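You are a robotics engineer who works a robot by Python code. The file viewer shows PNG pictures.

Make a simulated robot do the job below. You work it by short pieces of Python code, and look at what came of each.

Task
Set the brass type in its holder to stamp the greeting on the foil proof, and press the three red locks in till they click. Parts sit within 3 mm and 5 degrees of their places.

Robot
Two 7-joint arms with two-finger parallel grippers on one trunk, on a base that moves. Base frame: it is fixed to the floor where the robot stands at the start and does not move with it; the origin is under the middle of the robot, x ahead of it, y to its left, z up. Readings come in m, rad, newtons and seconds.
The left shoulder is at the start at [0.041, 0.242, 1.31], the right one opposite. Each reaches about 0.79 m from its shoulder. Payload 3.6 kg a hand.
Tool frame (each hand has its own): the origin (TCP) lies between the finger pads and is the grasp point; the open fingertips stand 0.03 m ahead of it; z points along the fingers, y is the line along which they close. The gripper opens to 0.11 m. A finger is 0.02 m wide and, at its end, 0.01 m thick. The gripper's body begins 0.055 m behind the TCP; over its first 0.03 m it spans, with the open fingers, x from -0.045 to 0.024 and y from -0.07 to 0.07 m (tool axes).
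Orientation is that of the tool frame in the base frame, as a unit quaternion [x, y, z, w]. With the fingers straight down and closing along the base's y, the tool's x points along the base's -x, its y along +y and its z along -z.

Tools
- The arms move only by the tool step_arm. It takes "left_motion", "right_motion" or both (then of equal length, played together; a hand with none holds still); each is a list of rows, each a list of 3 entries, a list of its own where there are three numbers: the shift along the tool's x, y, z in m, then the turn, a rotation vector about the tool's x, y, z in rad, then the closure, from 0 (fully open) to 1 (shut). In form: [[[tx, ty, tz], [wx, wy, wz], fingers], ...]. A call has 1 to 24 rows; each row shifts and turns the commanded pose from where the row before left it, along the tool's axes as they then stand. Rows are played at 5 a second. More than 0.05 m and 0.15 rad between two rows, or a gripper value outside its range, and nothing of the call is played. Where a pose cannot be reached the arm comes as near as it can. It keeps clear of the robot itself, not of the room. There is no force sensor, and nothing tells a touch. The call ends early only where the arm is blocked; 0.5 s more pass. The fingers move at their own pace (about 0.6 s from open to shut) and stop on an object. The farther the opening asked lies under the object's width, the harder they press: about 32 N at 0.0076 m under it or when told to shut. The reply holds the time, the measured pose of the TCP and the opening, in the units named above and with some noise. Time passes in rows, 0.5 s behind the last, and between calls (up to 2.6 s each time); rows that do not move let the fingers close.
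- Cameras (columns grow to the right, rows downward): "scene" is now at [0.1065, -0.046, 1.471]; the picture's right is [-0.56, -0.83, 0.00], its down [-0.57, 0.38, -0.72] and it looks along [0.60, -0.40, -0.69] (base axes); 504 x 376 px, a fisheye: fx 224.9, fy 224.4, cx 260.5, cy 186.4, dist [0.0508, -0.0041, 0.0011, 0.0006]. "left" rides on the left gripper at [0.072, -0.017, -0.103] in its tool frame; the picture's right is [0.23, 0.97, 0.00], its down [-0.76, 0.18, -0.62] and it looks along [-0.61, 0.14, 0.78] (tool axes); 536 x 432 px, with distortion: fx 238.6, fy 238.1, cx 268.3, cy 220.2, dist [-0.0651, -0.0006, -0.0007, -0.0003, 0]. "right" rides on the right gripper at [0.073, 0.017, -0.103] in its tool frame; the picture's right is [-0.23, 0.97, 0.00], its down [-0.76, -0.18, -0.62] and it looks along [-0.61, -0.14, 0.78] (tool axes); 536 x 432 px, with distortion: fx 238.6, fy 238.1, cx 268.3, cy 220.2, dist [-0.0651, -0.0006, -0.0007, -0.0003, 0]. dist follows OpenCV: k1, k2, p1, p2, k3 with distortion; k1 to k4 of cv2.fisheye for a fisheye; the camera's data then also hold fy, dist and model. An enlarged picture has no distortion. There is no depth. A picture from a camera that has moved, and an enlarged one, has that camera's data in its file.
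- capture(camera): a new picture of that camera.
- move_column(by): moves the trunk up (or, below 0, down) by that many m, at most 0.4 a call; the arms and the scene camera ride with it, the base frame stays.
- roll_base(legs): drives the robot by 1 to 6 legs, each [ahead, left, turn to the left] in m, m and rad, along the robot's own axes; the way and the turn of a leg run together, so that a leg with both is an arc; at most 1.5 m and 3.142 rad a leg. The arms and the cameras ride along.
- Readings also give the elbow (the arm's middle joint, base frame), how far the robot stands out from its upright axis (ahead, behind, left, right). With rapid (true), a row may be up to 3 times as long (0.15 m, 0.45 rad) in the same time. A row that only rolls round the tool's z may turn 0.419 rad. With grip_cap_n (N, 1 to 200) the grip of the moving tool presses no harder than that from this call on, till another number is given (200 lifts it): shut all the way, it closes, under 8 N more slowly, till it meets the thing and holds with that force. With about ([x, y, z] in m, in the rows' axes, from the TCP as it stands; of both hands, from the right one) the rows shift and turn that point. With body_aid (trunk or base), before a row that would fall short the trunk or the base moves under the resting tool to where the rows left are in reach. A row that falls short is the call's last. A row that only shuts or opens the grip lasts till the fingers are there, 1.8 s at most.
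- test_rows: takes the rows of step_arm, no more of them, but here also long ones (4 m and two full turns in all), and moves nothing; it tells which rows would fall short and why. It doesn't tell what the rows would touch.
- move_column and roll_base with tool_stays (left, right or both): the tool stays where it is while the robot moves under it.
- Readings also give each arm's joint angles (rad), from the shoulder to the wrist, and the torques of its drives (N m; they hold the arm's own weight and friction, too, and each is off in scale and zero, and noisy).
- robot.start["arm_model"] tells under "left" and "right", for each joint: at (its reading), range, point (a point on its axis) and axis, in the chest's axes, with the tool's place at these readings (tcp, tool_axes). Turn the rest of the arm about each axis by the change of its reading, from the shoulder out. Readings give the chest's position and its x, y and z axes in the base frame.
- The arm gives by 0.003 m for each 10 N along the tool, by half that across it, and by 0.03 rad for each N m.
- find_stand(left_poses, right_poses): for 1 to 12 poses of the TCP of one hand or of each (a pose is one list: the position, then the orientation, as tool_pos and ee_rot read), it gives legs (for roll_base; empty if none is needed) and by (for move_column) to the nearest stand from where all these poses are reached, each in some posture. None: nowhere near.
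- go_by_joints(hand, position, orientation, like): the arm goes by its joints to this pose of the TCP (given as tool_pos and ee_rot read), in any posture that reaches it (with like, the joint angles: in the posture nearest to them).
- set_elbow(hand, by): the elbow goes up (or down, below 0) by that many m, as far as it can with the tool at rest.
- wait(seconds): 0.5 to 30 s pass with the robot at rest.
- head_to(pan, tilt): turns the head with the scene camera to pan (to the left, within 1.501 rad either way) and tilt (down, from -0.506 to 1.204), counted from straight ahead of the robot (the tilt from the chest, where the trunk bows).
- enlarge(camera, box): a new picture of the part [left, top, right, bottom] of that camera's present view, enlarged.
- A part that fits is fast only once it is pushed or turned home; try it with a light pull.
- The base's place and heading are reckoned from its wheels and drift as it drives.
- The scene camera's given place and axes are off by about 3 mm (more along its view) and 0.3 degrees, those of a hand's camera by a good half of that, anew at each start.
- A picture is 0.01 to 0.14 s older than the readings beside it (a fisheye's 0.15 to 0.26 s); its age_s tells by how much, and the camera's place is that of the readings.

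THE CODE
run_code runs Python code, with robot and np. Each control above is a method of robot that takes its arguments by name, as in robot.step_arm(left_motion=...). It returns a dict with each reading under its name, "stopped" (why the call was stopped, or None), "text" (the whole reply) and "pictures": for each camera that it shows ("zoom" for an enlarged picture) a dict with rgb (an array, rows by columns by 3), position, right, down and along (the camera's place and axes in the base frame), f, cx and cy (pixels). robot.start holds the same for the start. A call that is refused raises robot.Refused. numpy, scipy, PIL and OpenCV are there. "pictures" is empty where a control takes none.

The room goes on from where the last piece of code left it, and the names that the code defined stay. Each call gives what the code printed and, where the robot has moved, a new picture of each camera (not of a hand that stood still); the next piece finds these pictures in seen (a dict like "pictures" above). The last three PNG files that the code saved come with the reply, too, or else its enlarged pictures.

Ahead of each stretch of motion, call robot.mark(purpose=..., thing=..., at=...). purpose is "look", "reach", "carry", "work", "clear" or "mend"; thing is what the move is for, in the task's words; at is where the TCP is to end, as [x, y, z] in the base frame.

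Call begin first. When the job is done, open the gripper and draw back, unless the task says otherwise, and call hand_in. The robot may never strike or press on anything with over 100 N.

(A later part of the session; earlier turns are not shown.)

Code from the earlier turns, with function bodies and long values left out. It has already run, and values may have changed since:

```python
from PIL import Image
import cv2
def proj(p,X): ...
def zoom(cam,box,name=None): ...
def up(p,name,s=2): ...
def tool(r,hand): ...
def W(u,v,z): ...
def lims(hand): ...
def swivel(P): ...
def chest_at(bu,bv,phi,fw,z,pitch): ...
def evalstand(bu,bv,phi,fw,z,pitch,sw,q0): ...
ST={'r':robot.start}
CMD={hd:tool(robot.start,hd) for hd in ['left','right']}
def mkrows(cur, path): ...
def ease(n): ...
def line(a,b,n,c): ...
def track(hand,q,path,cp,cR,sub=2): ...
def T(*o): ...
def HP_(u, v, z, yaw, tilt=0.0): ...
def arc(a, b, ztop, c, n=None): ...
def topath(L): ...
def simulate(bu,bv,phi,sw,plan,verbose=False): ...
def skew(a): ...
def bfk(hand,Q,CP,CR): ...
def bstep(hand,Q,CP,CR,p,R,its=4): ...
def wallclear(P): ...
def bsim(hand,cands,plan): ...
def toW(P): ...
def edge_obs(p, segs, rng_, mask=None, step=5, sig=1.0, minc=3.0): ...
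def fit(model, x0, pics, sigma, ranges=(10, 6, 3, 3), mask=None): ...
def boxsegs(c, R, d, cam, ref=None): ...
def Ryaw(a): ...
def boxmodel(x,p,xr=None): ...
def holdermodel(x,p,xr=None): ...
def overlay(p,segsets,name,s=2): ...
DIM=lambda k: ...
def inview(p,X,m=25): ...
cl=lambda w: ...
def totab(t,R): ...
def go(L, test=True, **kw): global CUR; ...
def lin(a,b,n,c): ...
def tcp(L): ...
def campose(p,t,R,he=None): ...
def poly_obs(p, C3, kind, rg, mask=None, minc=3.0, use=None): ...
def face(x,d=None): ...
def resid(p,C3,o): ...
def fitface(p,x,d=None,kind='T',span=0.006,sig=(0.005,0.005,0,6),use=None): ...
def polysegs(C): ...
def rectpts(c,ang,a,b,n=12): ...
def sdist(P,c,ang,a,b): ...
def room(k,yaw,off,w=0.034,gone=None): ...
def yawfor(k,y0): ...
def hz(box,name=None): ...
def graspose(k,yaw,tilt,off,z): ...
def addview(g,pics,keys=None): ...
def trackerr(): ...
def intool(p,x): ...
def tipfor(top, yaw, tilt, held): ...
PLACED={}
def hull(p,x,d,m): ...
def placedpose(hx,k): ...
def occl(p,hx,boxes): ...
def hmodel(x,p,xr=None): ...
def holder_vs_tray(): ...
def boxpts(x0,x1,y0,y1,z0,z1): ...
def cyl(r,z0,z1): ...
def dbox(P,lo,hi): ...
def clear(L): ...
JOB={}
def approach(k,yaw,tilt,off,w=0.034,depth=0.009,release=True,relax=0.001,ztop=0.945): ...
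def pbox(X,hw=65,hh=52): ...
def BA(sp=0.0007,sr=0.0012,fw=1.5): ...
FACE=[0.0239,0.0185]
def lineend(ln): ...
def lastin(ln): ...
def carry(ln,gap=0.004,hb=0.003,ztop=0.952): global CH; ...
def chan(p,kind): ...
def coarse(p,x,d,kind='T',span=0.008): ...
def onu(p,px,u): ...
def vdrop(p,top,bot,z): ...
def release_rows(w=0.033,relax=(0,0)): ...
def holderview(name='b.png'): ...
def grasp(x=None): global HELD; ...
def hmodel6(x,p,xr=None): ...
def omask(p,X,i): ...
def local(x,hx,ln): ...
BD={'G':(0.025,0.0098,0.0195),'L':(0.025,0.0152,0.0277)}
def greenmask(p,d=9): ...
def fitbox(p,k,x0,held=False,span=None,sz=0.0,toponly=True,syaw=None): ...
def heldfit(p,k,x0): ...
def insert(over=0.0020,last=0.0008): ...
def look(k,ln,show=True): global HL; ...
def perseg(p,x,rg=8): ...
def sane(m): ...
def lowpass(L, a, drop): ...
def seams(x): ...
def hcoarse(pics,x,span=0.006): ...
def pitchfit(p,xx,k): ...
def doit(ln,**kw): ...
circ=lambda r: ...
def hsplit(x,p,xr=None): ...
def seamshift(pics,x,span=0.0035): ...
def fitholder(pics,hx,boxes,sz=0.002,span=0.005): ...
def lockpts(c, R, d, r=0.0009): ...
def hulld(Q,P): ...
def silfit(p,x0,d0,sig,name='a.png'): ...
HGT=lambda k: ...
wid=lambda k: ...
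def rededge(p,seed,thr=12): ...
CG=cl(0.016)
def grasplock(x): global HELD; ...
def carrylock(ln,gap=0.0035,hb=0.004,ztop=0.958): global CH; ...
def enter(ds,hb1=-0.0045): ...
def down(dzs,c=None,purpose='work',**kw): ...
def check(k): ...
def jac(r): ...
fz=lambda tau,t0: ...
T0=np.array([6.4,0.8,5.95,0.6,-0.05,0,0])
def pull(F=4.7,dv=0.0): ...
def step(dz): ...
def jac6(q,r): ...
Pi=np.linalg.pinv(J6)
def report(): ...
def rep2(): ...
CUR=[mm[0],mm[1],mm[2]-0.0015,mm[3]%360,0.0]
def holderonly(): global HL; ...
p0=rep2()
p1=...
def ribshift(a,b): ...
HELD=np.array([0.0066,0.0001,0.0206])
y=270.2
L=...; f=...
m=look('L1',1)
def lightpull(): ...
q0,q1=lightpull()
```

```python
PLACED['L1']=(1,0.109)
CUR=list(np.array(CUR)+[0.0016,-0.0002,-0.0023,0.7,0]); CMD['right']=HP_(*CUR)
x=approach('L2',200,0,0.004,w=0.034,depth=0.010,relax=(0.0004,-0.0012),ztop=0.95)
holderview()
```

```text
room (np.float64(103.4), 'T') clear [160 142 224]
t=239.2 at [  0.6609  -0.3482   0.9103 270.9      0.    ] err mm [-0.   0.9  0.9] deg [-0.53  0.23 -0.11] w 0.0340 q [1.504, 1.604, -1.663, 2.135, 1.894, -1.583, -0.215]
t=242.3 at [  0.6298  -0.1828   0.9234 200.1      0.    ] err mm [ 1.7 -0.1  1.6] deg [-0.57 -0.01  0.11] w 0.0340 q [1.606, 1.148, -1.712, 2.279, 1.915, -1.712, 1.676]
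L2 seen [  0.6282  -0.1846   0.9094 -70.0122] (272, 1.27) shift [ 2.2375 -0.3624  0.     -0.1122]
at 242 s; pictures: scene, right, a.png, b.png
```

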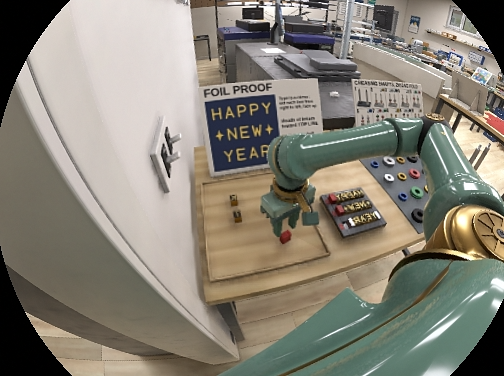

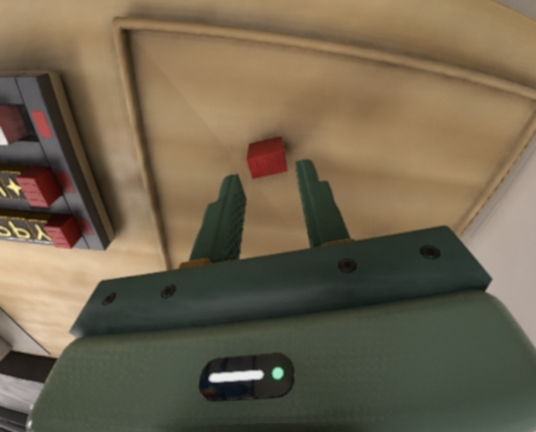

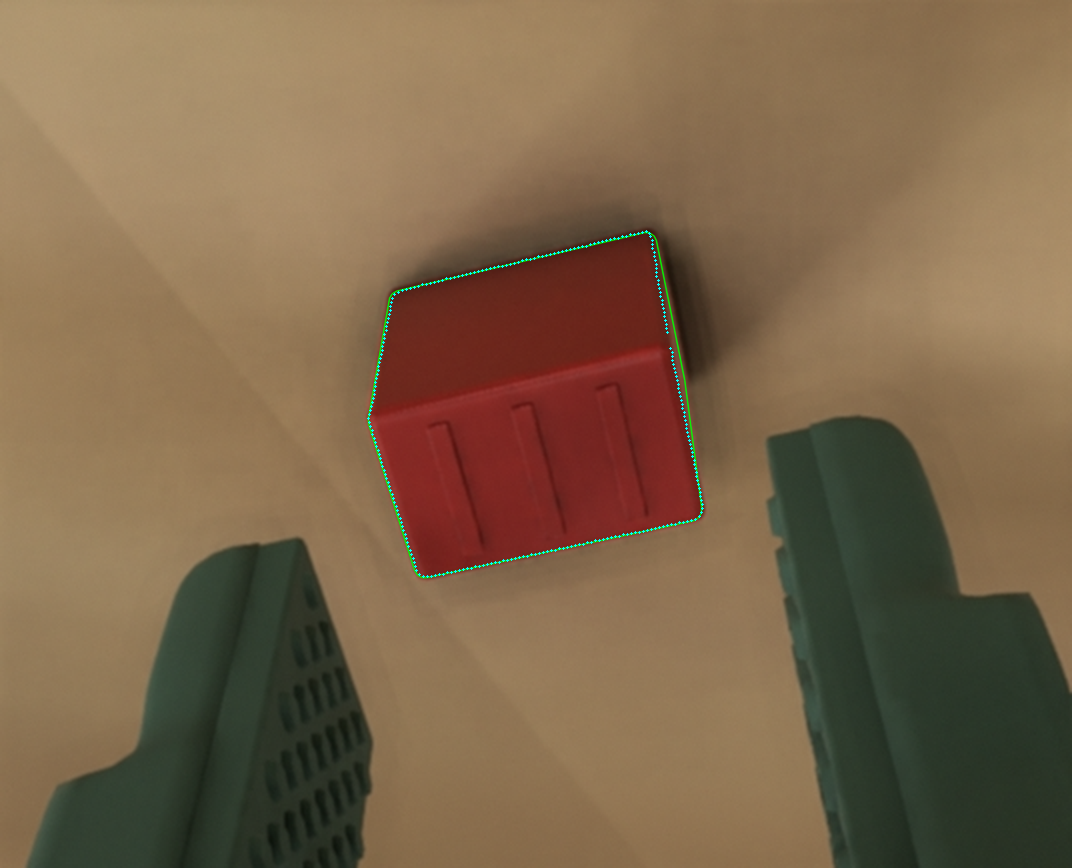

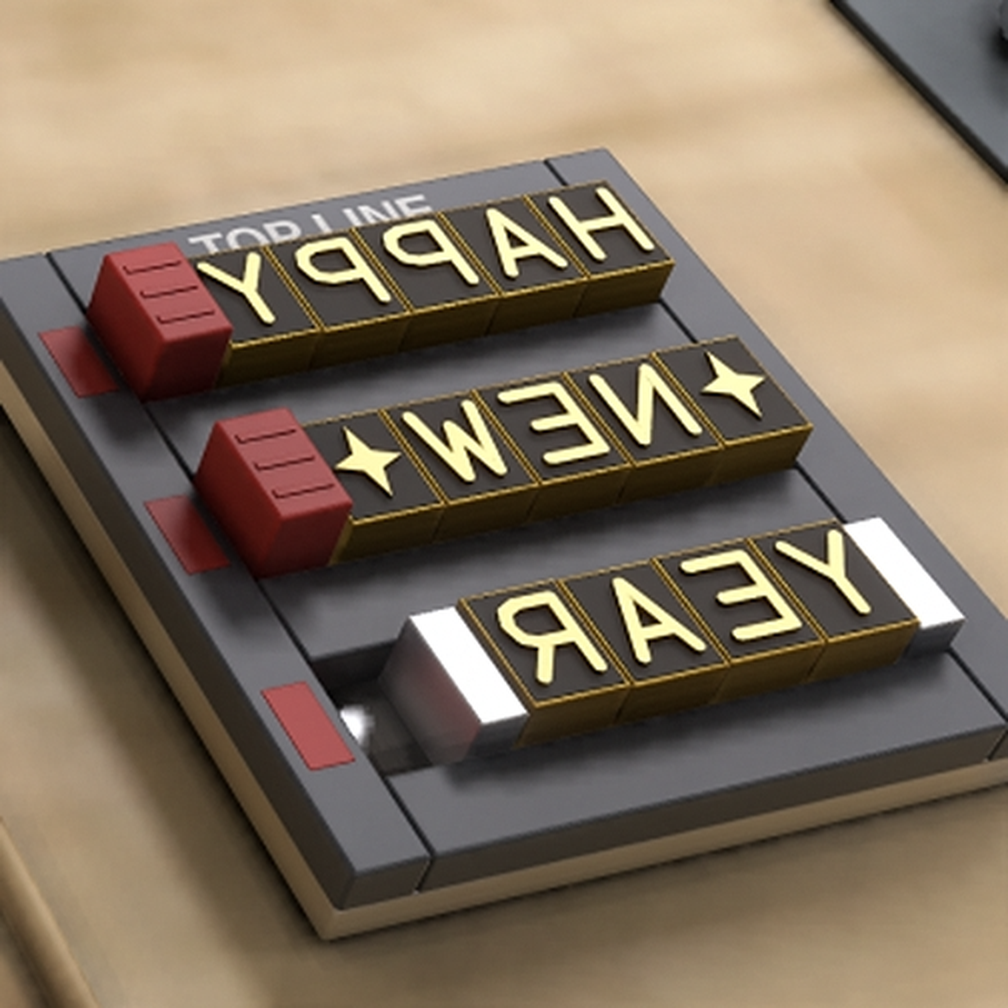

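```python
_go=go
def go(L,test=True,**kw):
    if PEND: kw.update(PEND); PEND.clear()
    return _go(L,test,**kw)
PEND={'grip_cap_n':200}
grasplock(JOB['x']); HELD[1]=0.0001
assert 0.0235<ST['r']['right_grip_width']<0.0251 and 0.002<HELD[0]<0.007
m=carrylock(2,gap=0.0035,ztop=0.962)
holderview('b.png')
```

```text
t=243.7 at [  0.6312  -0.1831   0.8986 199.9878   0.    ] err mm [1.9 0.5 2. ] deg [-0.46 -0.01  0.11] w 0.0244 q [1.538, 1.133, -1.724, 2.244, 1.826, -1.656, 1.644]
free z [ 628.1055 -184.6443  908.8705 -430.3519   25.       15.4      28.    ] (283, 1.06) [ 5.2988 -0.2985 21.7308] yaw in hand 0.12149906543947964
on tray [ 627.8284 -184.6625  909.4    -430.3439   25.       15.4      28.    ] (283, 1.14) [ 5.5662 -0.224  21.2011] yaw in hand 0.12951370055799316
t=246.8 at [  0.6146  -0.3478   0.9237 270.       0.    ] err mm [ 1.7  1.2 -0.4] deg [-0.77  0.09  0.07] w 0.0244 q [1.531, 1.723, -1.681, 2.316, 1.881, -1.616, -0.12]
piece as gripped slip [-0.  0.  0.] holder [ 0.6609 -0.4044  0.8999  0.0341] (176, 0.19, np.float64(0.0), 184)
  across 1.22 along 110.64 (aim 107.90) bottom above rails 4.21 yaw -0.81 torques [4.28, 2.38, 5.26, 1.1, -0.12, 0.07, 0.02]
  CH error [-1.2  0.8 -0.2]
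at 247 s; pictures: scene, right, c.png, a.png, b.png
```

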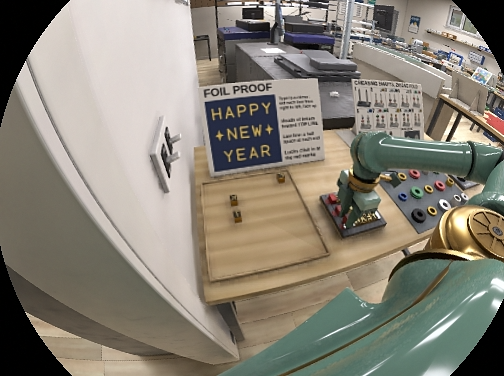

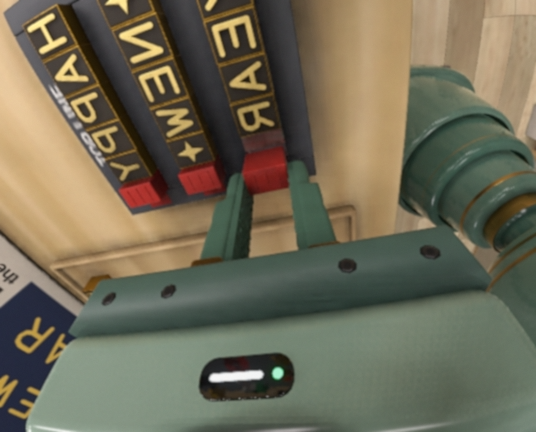

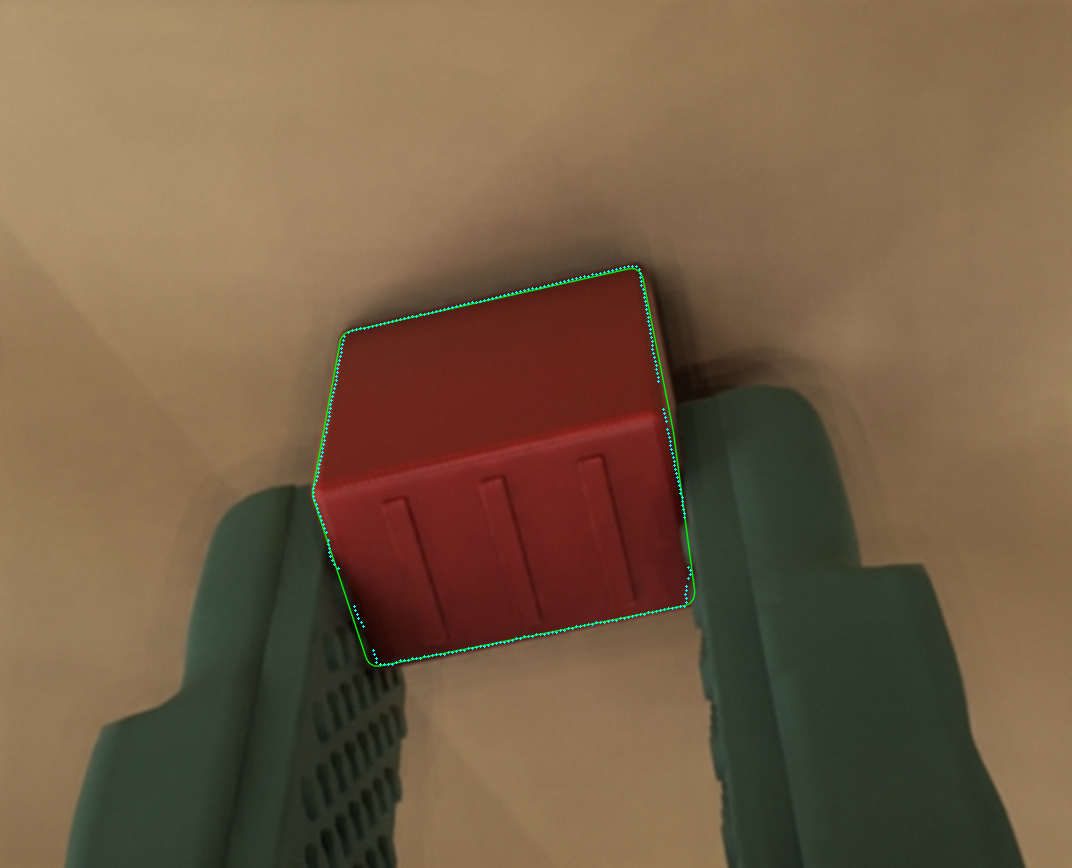

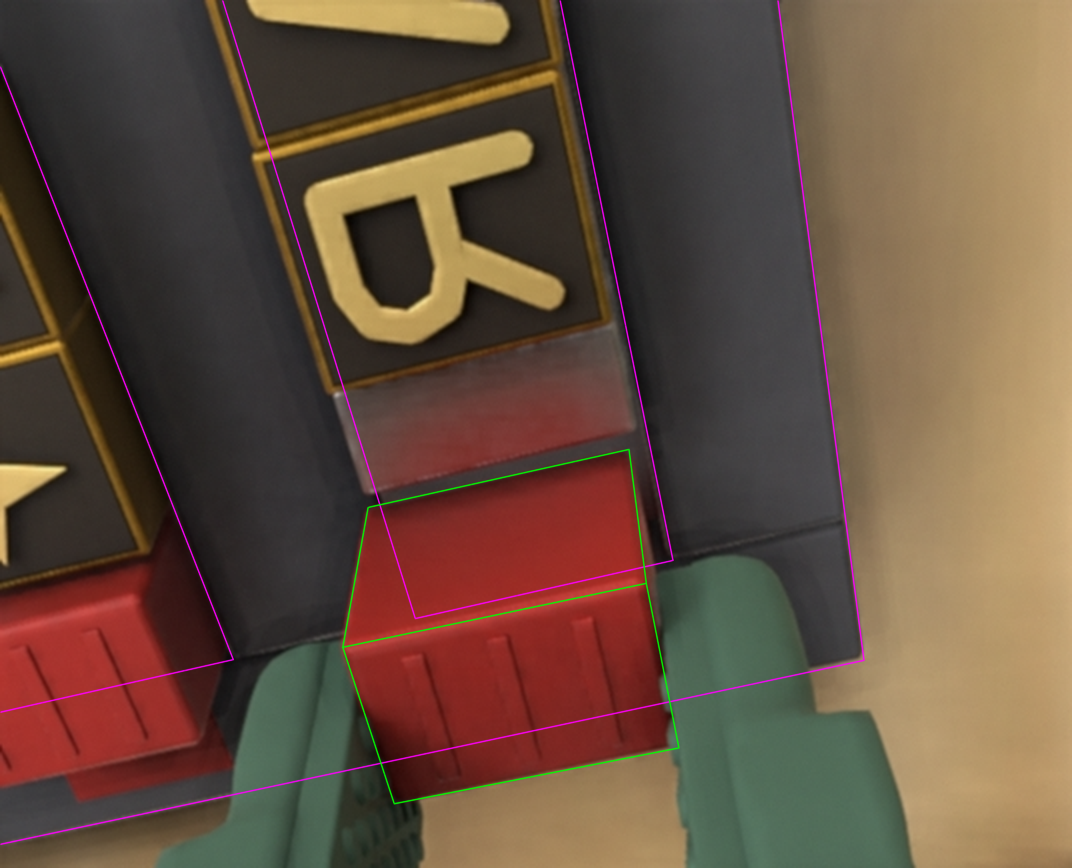

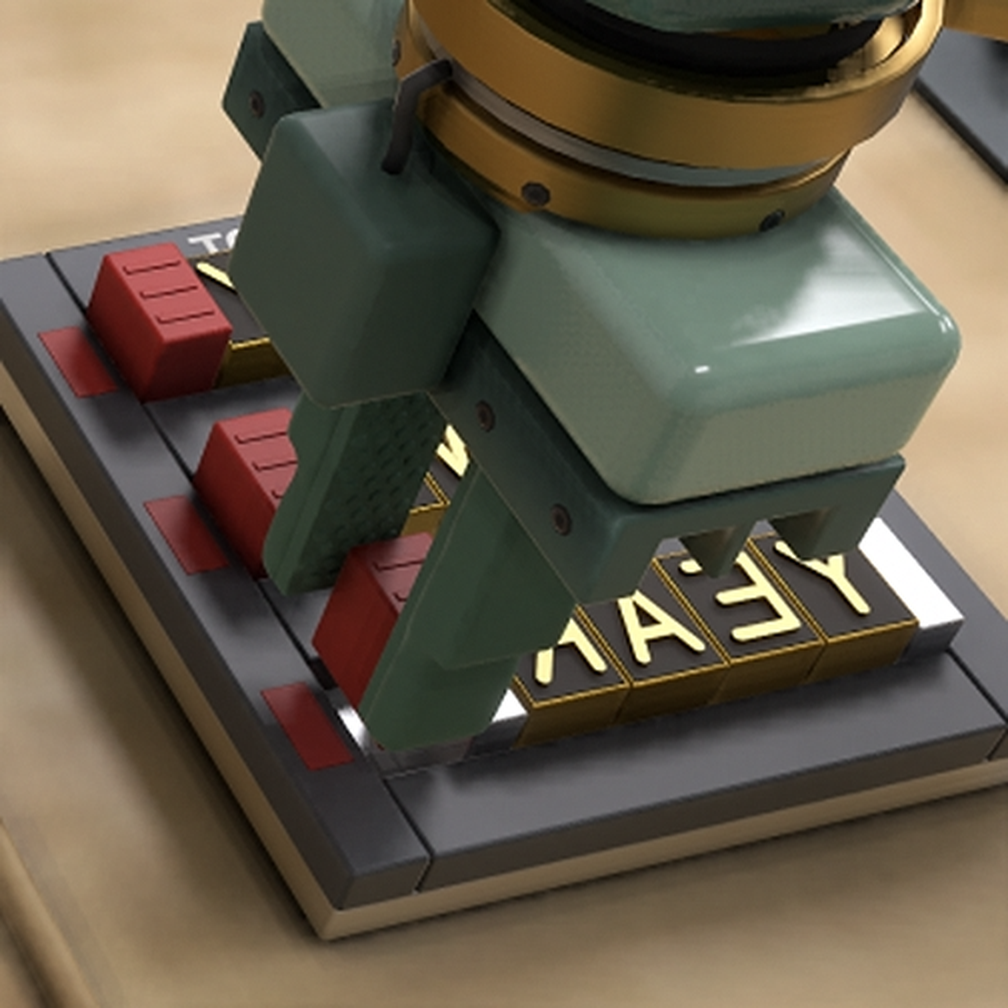

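```python
T0=np.array(ST['r']['right_joint torques'])-np.array([0.4,0.2,0.2,0.2,0,0,0]); Pi=np.linalg.pinv(jac6(ST['r']['right_joint angles'],ST['r']))
load=lambda:np.round(Pi@(np.array(ST['r']['right_joint torques'])-T0),1)
a=np.array(CUR)
L=[tuple(a+[-0.0009,-0.0026,-0.0018,0.8,0])+(CG,),tuple(a+[-0.0009,-0.0027,-0.0036,0.8,0])+(CG,)]
robot.mark(purpose='carry',thing='red lock',at=tcp(a+[-0.0009,-0.0025,-0.016,0.8,0])); go(L)
m=look('L2',2); print(load())
if abs(m['du'])<0.0012 and 0.1070<m['s']<0.1095:
    a=np.array(CUR); du=-m['du']*0.8 if abs(m['du'])>0.0003 else 0; dv=min(0.1083-m['s'],0.0002)
    L=[tuple(a+[du,dv,-0.0006,0,0])+(CG,),tuple(a+[du,dv,-0.003,0,0])+(CG,),tuple(a+[du,dv+0.0002,-0.0058,0,0])+(CG,)]
    go(L); m=look('L2',2); print(load())
```

```text
t=247.6 at [  0.6137  -0.3505   0.9201 270.8      0.    ] err mm [-0.5  0.9 -0.2] deg [-0.59 -0.07  0.09] w 0.0244 q [1.525, 1.731, -1.688, 2.32, 1.868, -1.604, -0.143]
piece as gripped slip [ 0. -0. -0.] holder [ 0.66   -0.4053  0.899   0.0413] (167, 0.21, np.float64(0.0), 146)
  across -0.77 along 108.58 (aim 107.90) bottom above rails 1.68 yaw 0.17 torques [4.04, 1.76, 5.15, 0.66, -0.15, 0.08, -0.05]
[ 2.   0.6 -0.4 -0.1  0.4  0.1]
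t=248.5 at [  0.6143  -0.3506   0.9143 270.8      0.    ] err mm [-0.3  1.5 -0.3] deg [-0.59 -0.07  0.09] w 0.0244 q [1.515, 1.724, -1.7, 2.313, 1.847, -1.581, -0.15]
piece as gripped slip [-0. -0. -0.] holder [ 0.6602 -0.4049  0.8983  0.2387] (159, 0.19, np.float64(0.0), 119)
  across -0.01 along 108.84 (aim 107.90) bottom above rails -3.48 yaw -0.03 torques [4.08, 2.47, 5.09, 0.83, -0.18, -0.01, -0.07]
[-0.3 -1.2  0.5  0.3 -0.1  0.1]
at 249 s; pictures: scene, right, b.png, a.png
```

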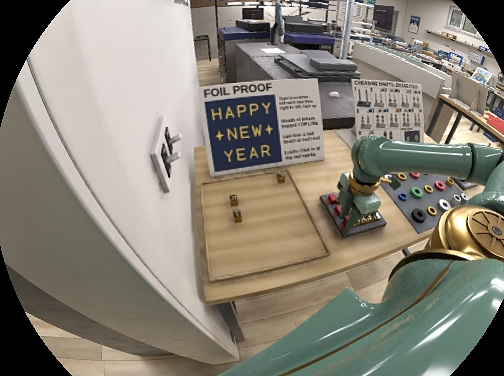

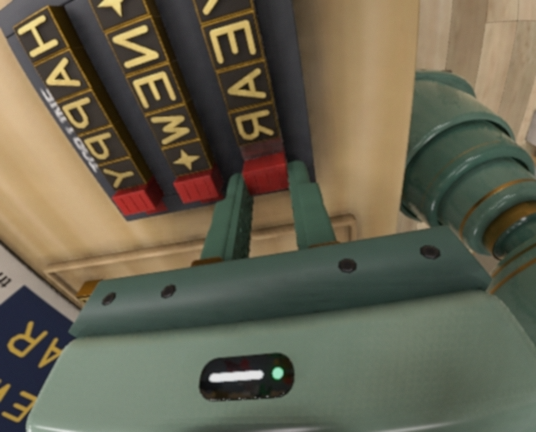

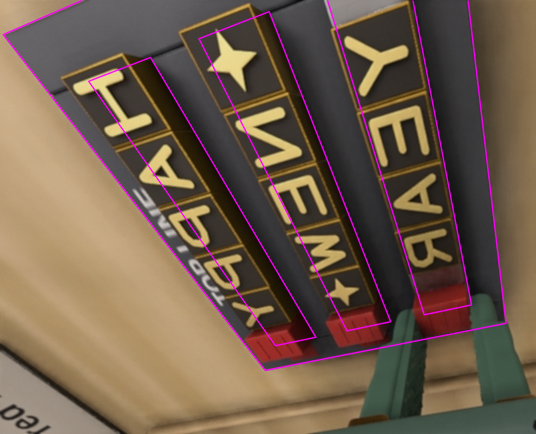

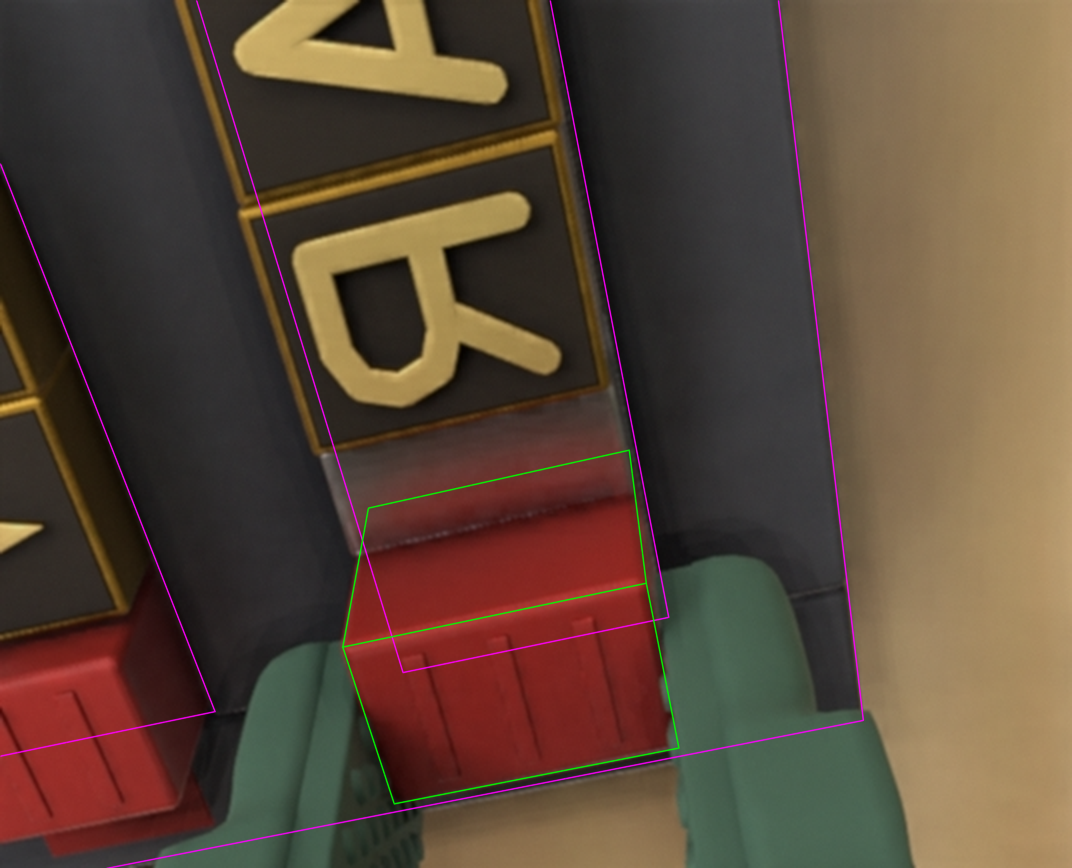

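```python
def rep2():
    r=ST['r']; p=hz([200,105,340,225])
    x,o,e=fitface(p,placedpose(np.r_[0.6605,-0.4045,0.899,0.03],'R'),kind='R',span=0.004,sig=(0.005,0.005,0.005,6))
    print('==> cmd z %.4f'%CUR[2],'load',load(),'tip z %.4f'%totab(*tool(r,'right'))[2],'R in tool',np.round(intool(p,x)*1e3,2),e); return p
r=down([0.0035,0.0035,0.003,0.0025,0.002]); print(load()); m=look('L2',2); up(JOB['pa'],'c.png')
f0=load()[2]
if m['hb']<-0.0092 and f0<-15:
    d=(-4-f0)/2900.
    down([-d*0.55,-d*0.45])
    down([0,0,0],grip_cap_n=1); q0=rep2()
    down([-0.001,-0.0012,-0.0012,-0.001]); q1=rep2()
    print('lock moved in the hand by px',ribshift(q0,q1)); up(q0,'a.png'); up(q1,'b.png')
```

```text
t=249.7 at [  0.6143  -0.3506   0.8998 270.8      0.    ] err mm [0.2 2.4 7.4] deg [-0.52 -0.04  0.41] w 0.0244 q [1.497, 1.717, -1.716, 2.302, 1.808, -1.541, -0.164]
[ -1.1  -2.5 -17.4   0.1   0.4   0.1]
piece as gripped slip [-0.  0. -0.] holder [ 0.6607 -0.4053  0.8995  0.5005] (166, 0.25, np.float64(-0.15), 73)
  across 0.14 along 110.35 (aim 107.90) bottom above rails -11.48 yaw -0.22 torques [-1.21, 2.43, 0.11, -0.08, 0.09, -0.38, -0.06]
t=250.3 at [  0.6143  -0.3506   0.9044 270.8      0.    ] err mm [0.2 2.4 2.8] deg [-0.59  0.2   0.3 ] w 0.0244 q [1.497, 1.717, -1.712, 2.304, 1.812, -1.543, -0.164]
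t=251.1 at [  0.6143  -0.3506   0.9044 270.8      0.    ] err mm [-0.5  2.1  1.7] deg [-0.43 -0.14  0.18] w 0.0255 q [1.494, 1.716, -1.712, 2.304, 1.808, -1.543, -0.164]
==> cmd z 0.9044 load [-3.5 -1.2 -0.7 -0.2 -0.1 -0. ] tip z 0.9061 R in tool [33.27 -0.15 27.5 ] (40, 0.04, 57)
t=251.9 at [  0.6143  -0.3506   0.9088 270.8      0.    ] err mm [-0.7 -0.2 -2.2] deg [-0.43 -0.07  0.09] w 0.0256 q [1.494, 1.719, -1.707, 2.306, 1.817, -1.552, -0.166]
==> cmd z 0.9088 load [-5.  -3.3  8.   0.4 -0.3 -0. ] tip z 0.9066 R in tool [32.58 -0.08 28.68] (40, 0.03, 52)
lock moved in the hand by px (1, 0, 0.98)
at 252 s; pictures: scene, right, c.png, a.png, b.png
```

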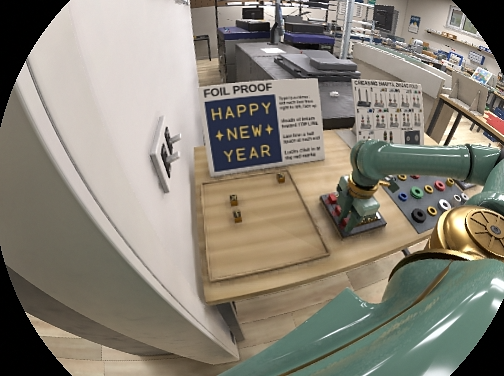

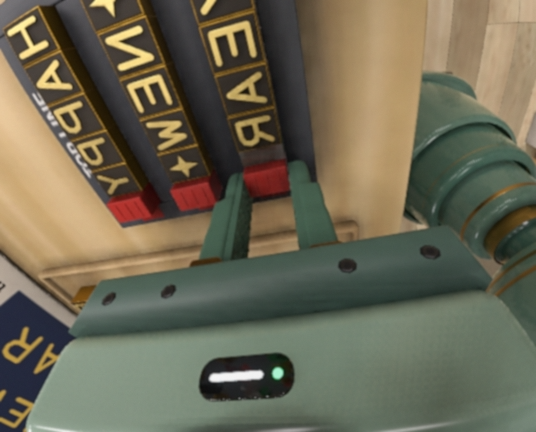

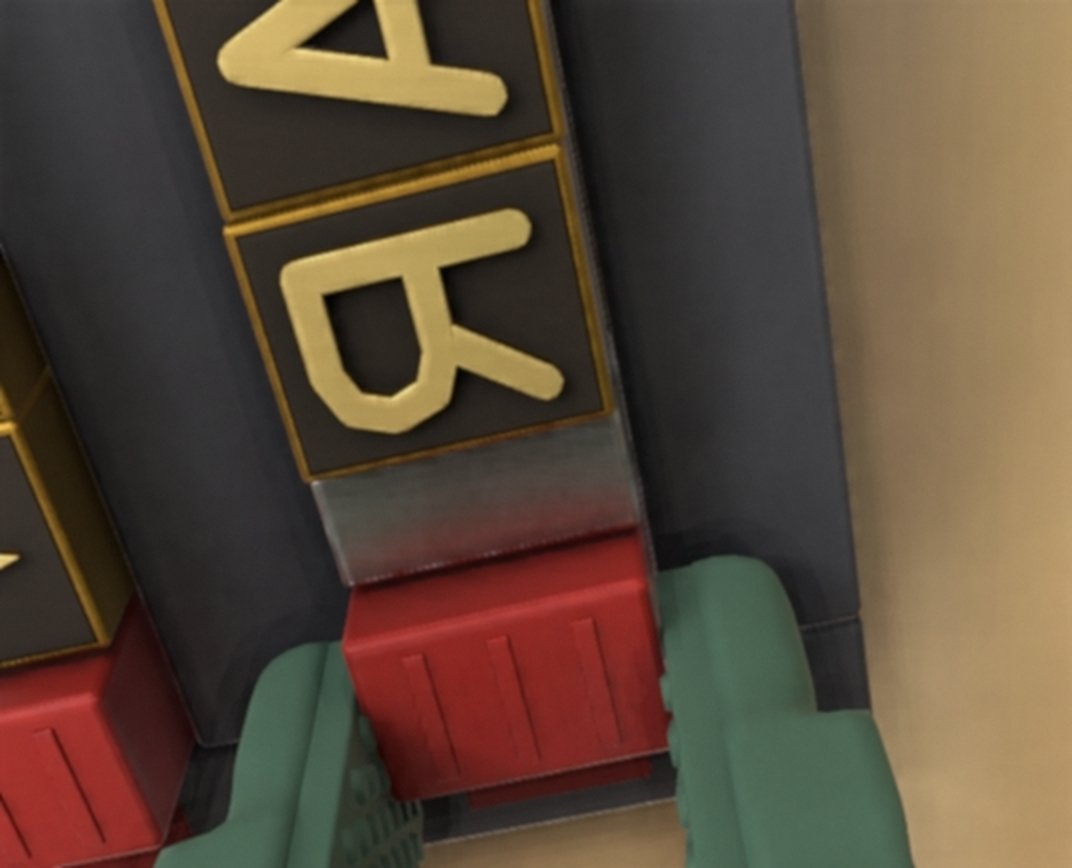

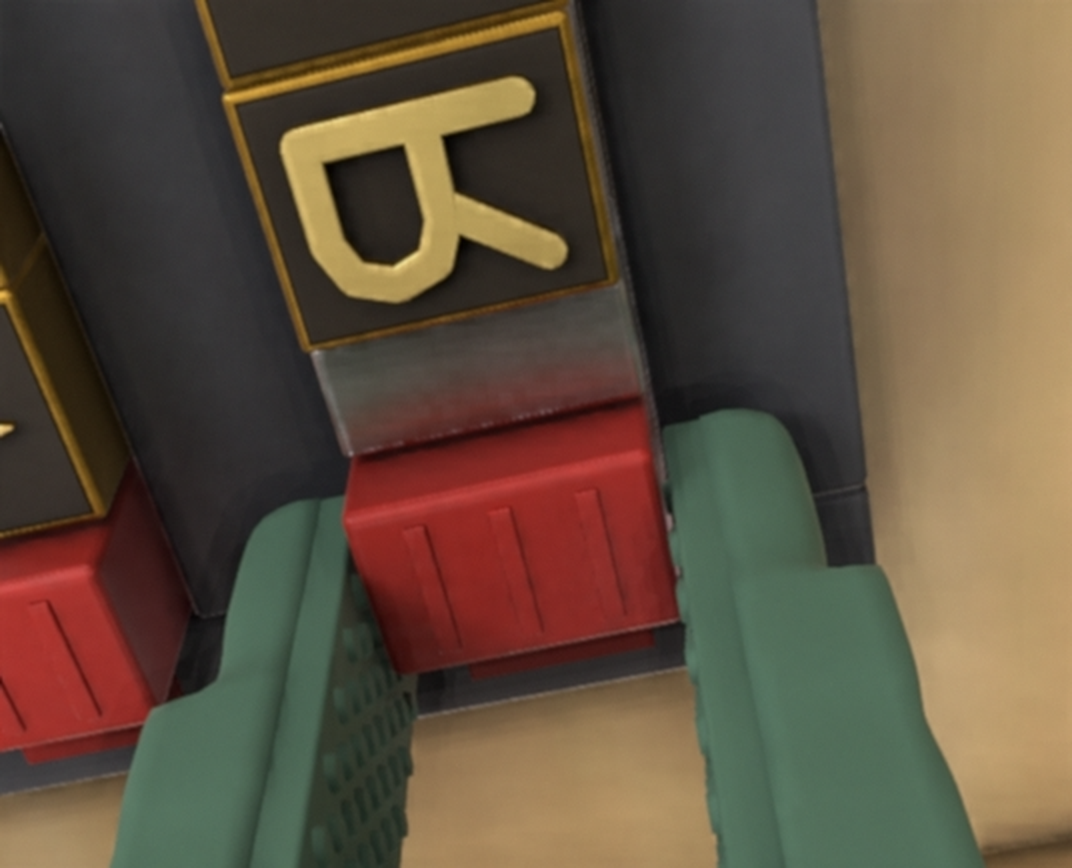

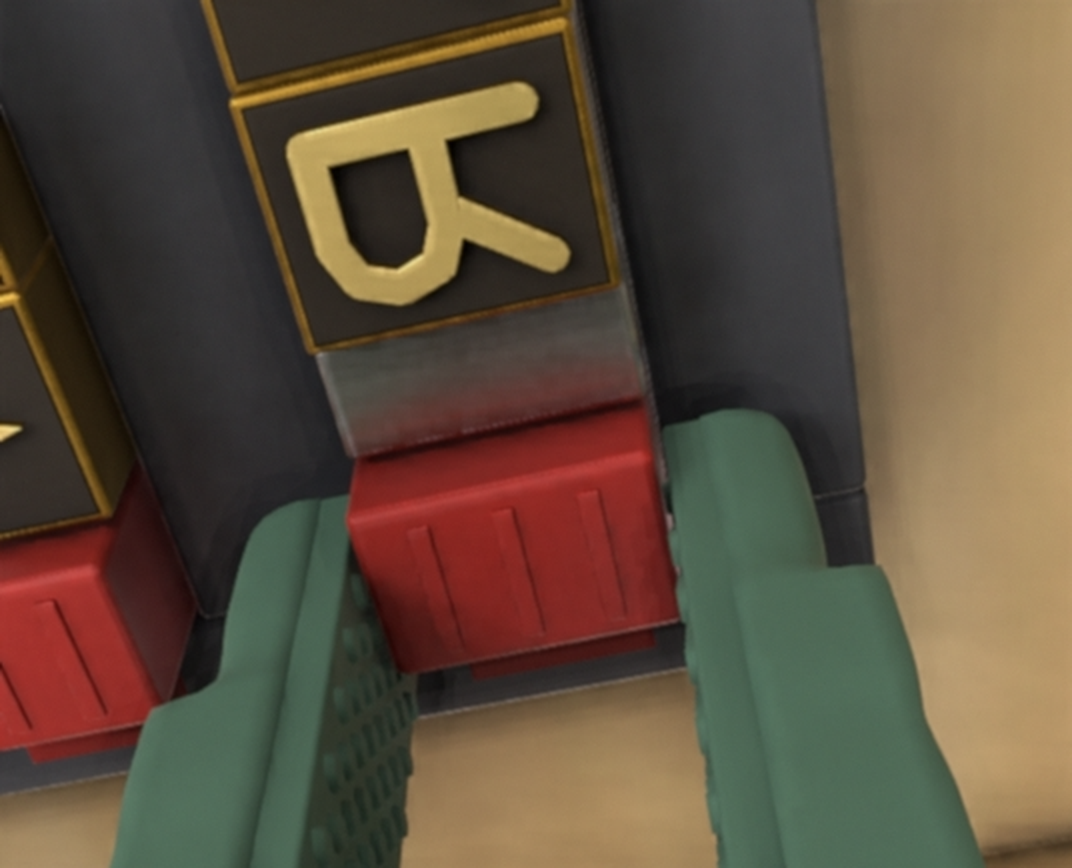

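```python
PLACED['L2']=(2,0.109)
a=np.array(CUR); b=np.array([0.565,-0.455,1.02,270,0])
pre=[tuple(a+[0,0.0002,-0.0012,0,0])+(cl(0.034),)]
L=[(a[0],a[1]+0.0005,0.918,a[3],0,cl(0.034)),(a[0]-0.001,a[1],0.940,a[3],0,cl(0.034)),(0.607,-0.364,0.968,270.5,0,cl(0.06)),(0.594,-0.392,0.992,270.3,0,cl(0.09)),(0.580,-0.422,1.008,270.1,0,0.0),(0.570,-0.445,1.017,270,0,0.0),tuple(b)+(0.0,)]
print(robot.test_rows(right_motion=mkrows(CMD['right'],topath(pre+L)))['text'][:300])
robot.mark(purpose='clear',thing='red lock',at=tcp(b)); go(pre); go(L,grip_cap_n=200)
p=zoom('scene',[316,178,392,244]); up(p,'a.png')
p2=zoom('scene',[195,70,335,290]); up(p2,'b.png')
p3=zoom('scene',[135,105,205,200]); up(p3,'c.png')
```

```text
every row is in reach
t=252.7 at [  0.6143  -0.3504   0.9076 270.8      0.    ] err mm [-1.  -0.6 -0.6] deg [-0.27 -0.18 -0.14] w 0.0345 q [1.494, 1.719, -1.705, 2.304, 1.819, -1.553, -0.164]
t=254.5 at [  0.565  -0.455   1.02  270.      0.   ] err mm [-3.2  1.4  0.7] deg [-0.36  0.25  0.05] w 0.1097 q [1.696, 2.152, -1.457, 2.314, 2.327, -2.028, -0.377]
at 255 s; pictures: scene, right, a.png, b.png, c.png
```

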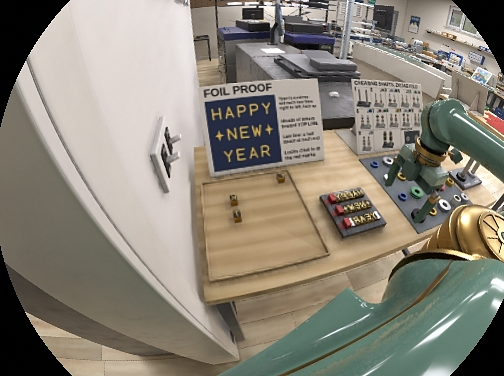

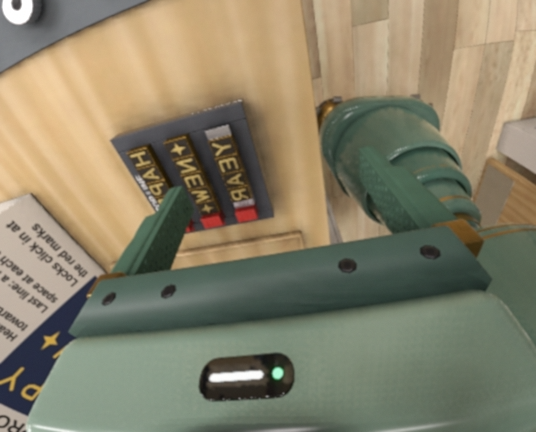

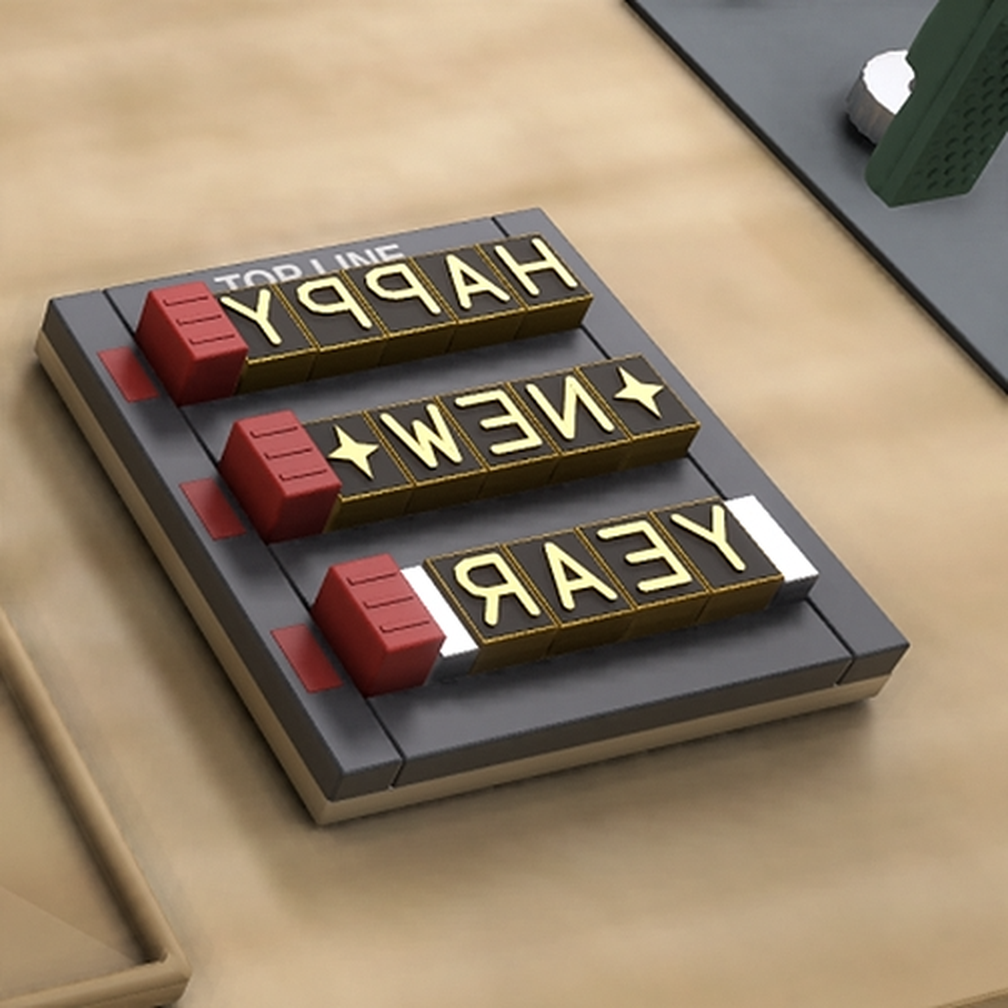

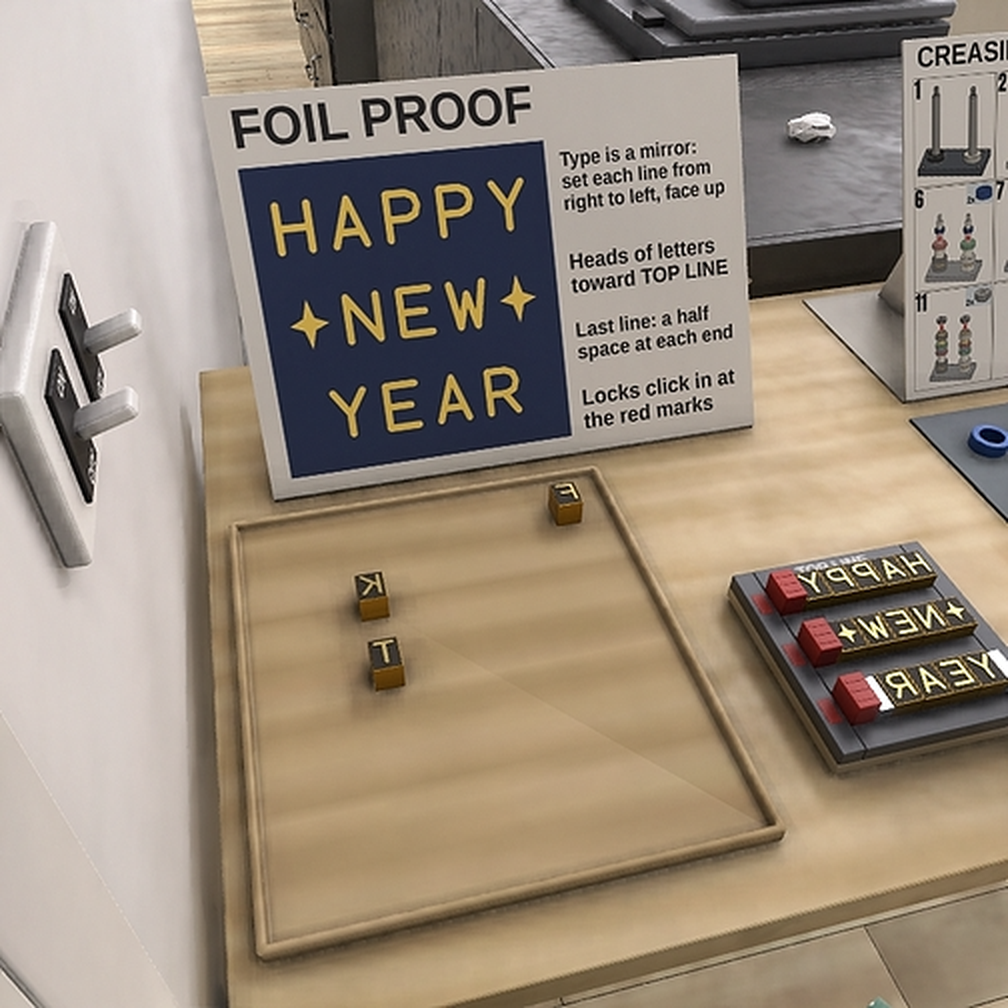

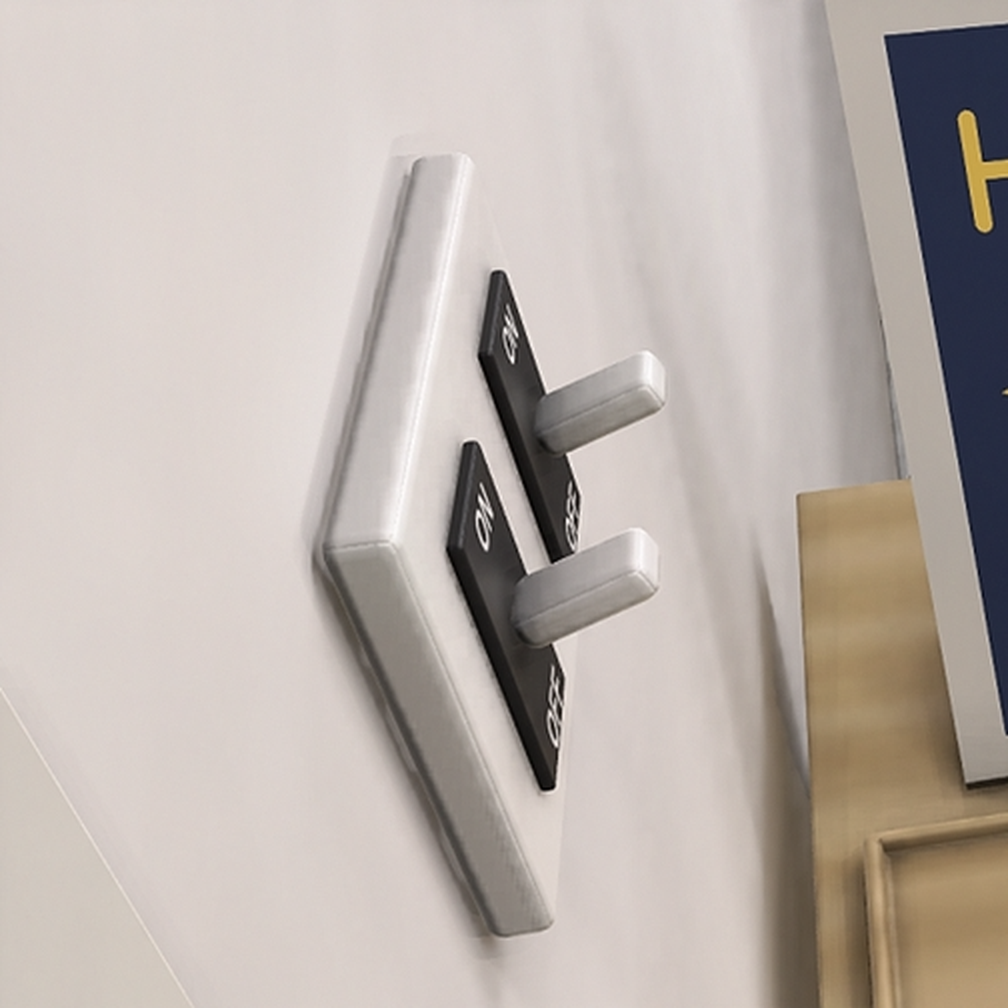

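```python
p=hz([100,85,290,240])
hx=np.array([0.6605,-0.4048,0.899,0.03])
allb=[(placedpose(hx,k),(0.025,wid(k),HGT(k))) for k in PLACED]
ps=zoom('scene',[316,178,392,244])
# scene picture: fit each face, then compare with the nominal layout after one common shift
c=None
res={}
x0,sc=coarse(ps,placedpose(hx,'E1')+[0.006,-0.002,0,0],FACE,'T',0.006); sh=x0-placedpose(hx,'E1')
for k in PLACED:
    if k[0] in 'LG': continue
    x,o,e=fitface(ps,placedpose(hx,k)+sh,span=0.002); res[k]=(x-placedpose(hx,k),e,x)
mean=np.median([v[0] for v in res.values()],0)
for k,(d,e,x) in res.items(): print(k,'off mm',np.round((d-mean)[:2]*1e3,1),'deg %.1f'%(d-mean)[3],e)
sets=[(polysegs(face(v[2])),(0,255,0)) for v in res.values()]+[(boxmodel(np.r_[placedpose(hx,k)+mean,BD[k[0]]],ps)[:4],(0,255,255)) for k in PLACED if k[0] in 'LG']
overlay(ps,sets,'a.png')
C=np.array([(0.085,0.085),(0.085,-0.085),(-0.085,-0.085),(-0.085,0.085)])+hx[:2]+mean[:2]
src=proj(ps,[W(u,v,0.9113) for u,v in C]).astype(np.float32); dst=np.float32([(700,0),(0,0),(0,700),(700,700)])
Image.fromarray(cv2.warpPerspective(ps['rgb'],cv2.getPerspectiveTransform(src,dst),(700,700),flags=cv2.INTER_CUBIC)).save('b.png')
```

```text
H off mm [-0.3 -0.6] deg -1.0 (23, 0.44, 7)
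A1 off mm [-0.1  0.6] deg 0.0 (33, 0.32, 12)
P1 off mm [-0.1 -1. ] deg -4.0 (28, 0.21, 8)
P2 off mm [ 0.  -0.6] deg 1.6 (29, 0.31, 9)
Y2 off mm [0.3 3. ] deg -0.3 (29, 0.3, 10)
S2 off mm [0.1 3.4] deg -3.5 (21, 0.35, 6)
N off mm [-0.1 -0.9] deg 1.9 (27, 0.32, 10)
E1 off mm [-0.   0.6] deg -0.0 (32, 0.29, 16)
W off mm [-0.2 -1.1] deg 2.2 (29, 0.41, 10)
S1 off mm [-0.1 -0.1] deg 4.4 (30, 0.45, 12)
Y1 off mm [0.3 3. ] deg 1.6 (21, 0.33, 8)
E2 off mm [0.4 0.3] deg -0.3 (26, 0.38, 10)
A2 off mm [0.2 0.1] deg 1.4 (28, 0.39, 10)
R off mm [ 0.2 -0.9] deg -3.9 (30, 0.31, 11)
at 255 s; pictures: a.png, b.png
```

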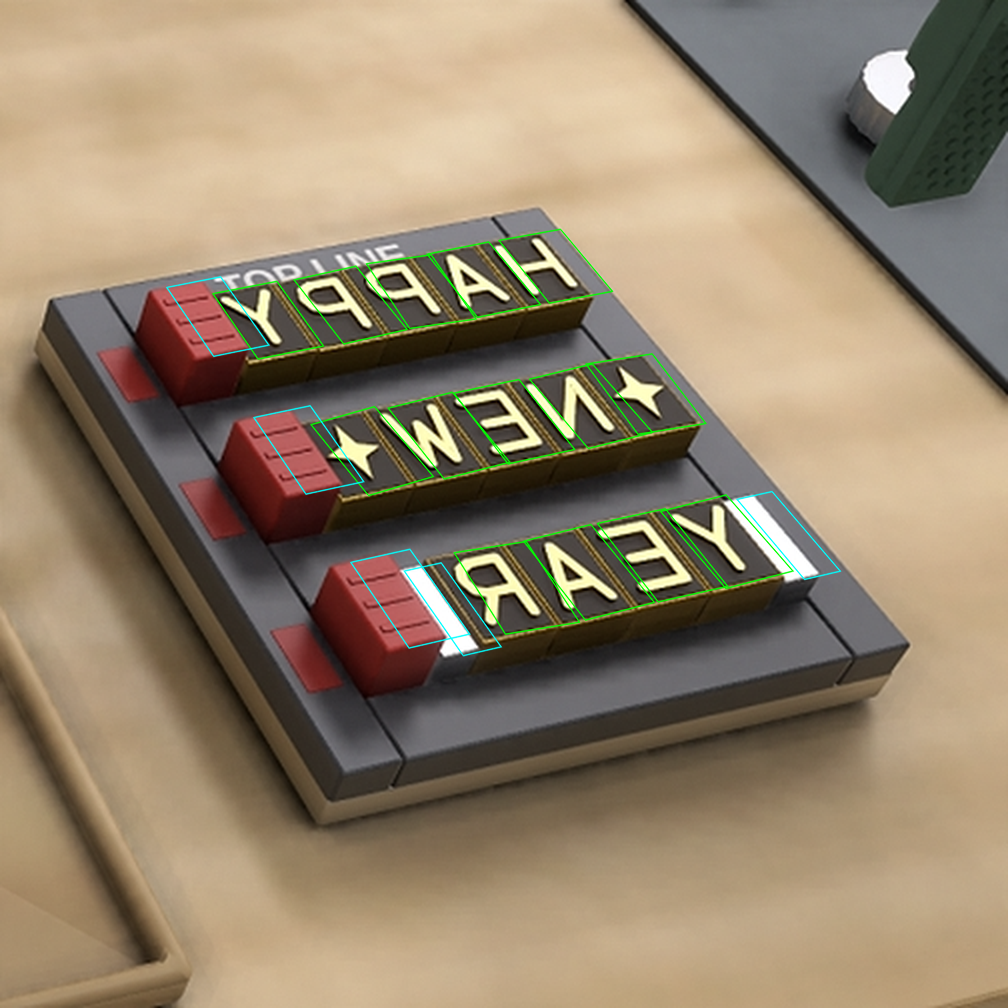

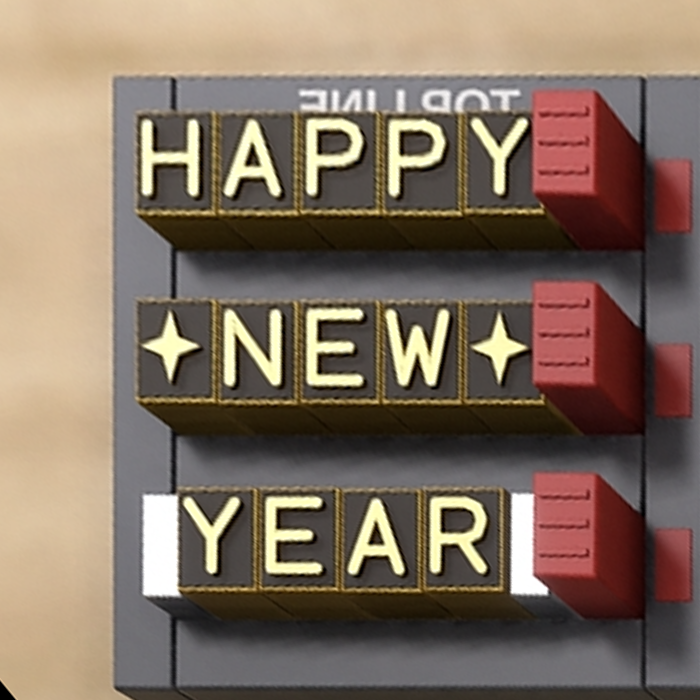

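Request:
hand_in()

```text
Handed in.
```

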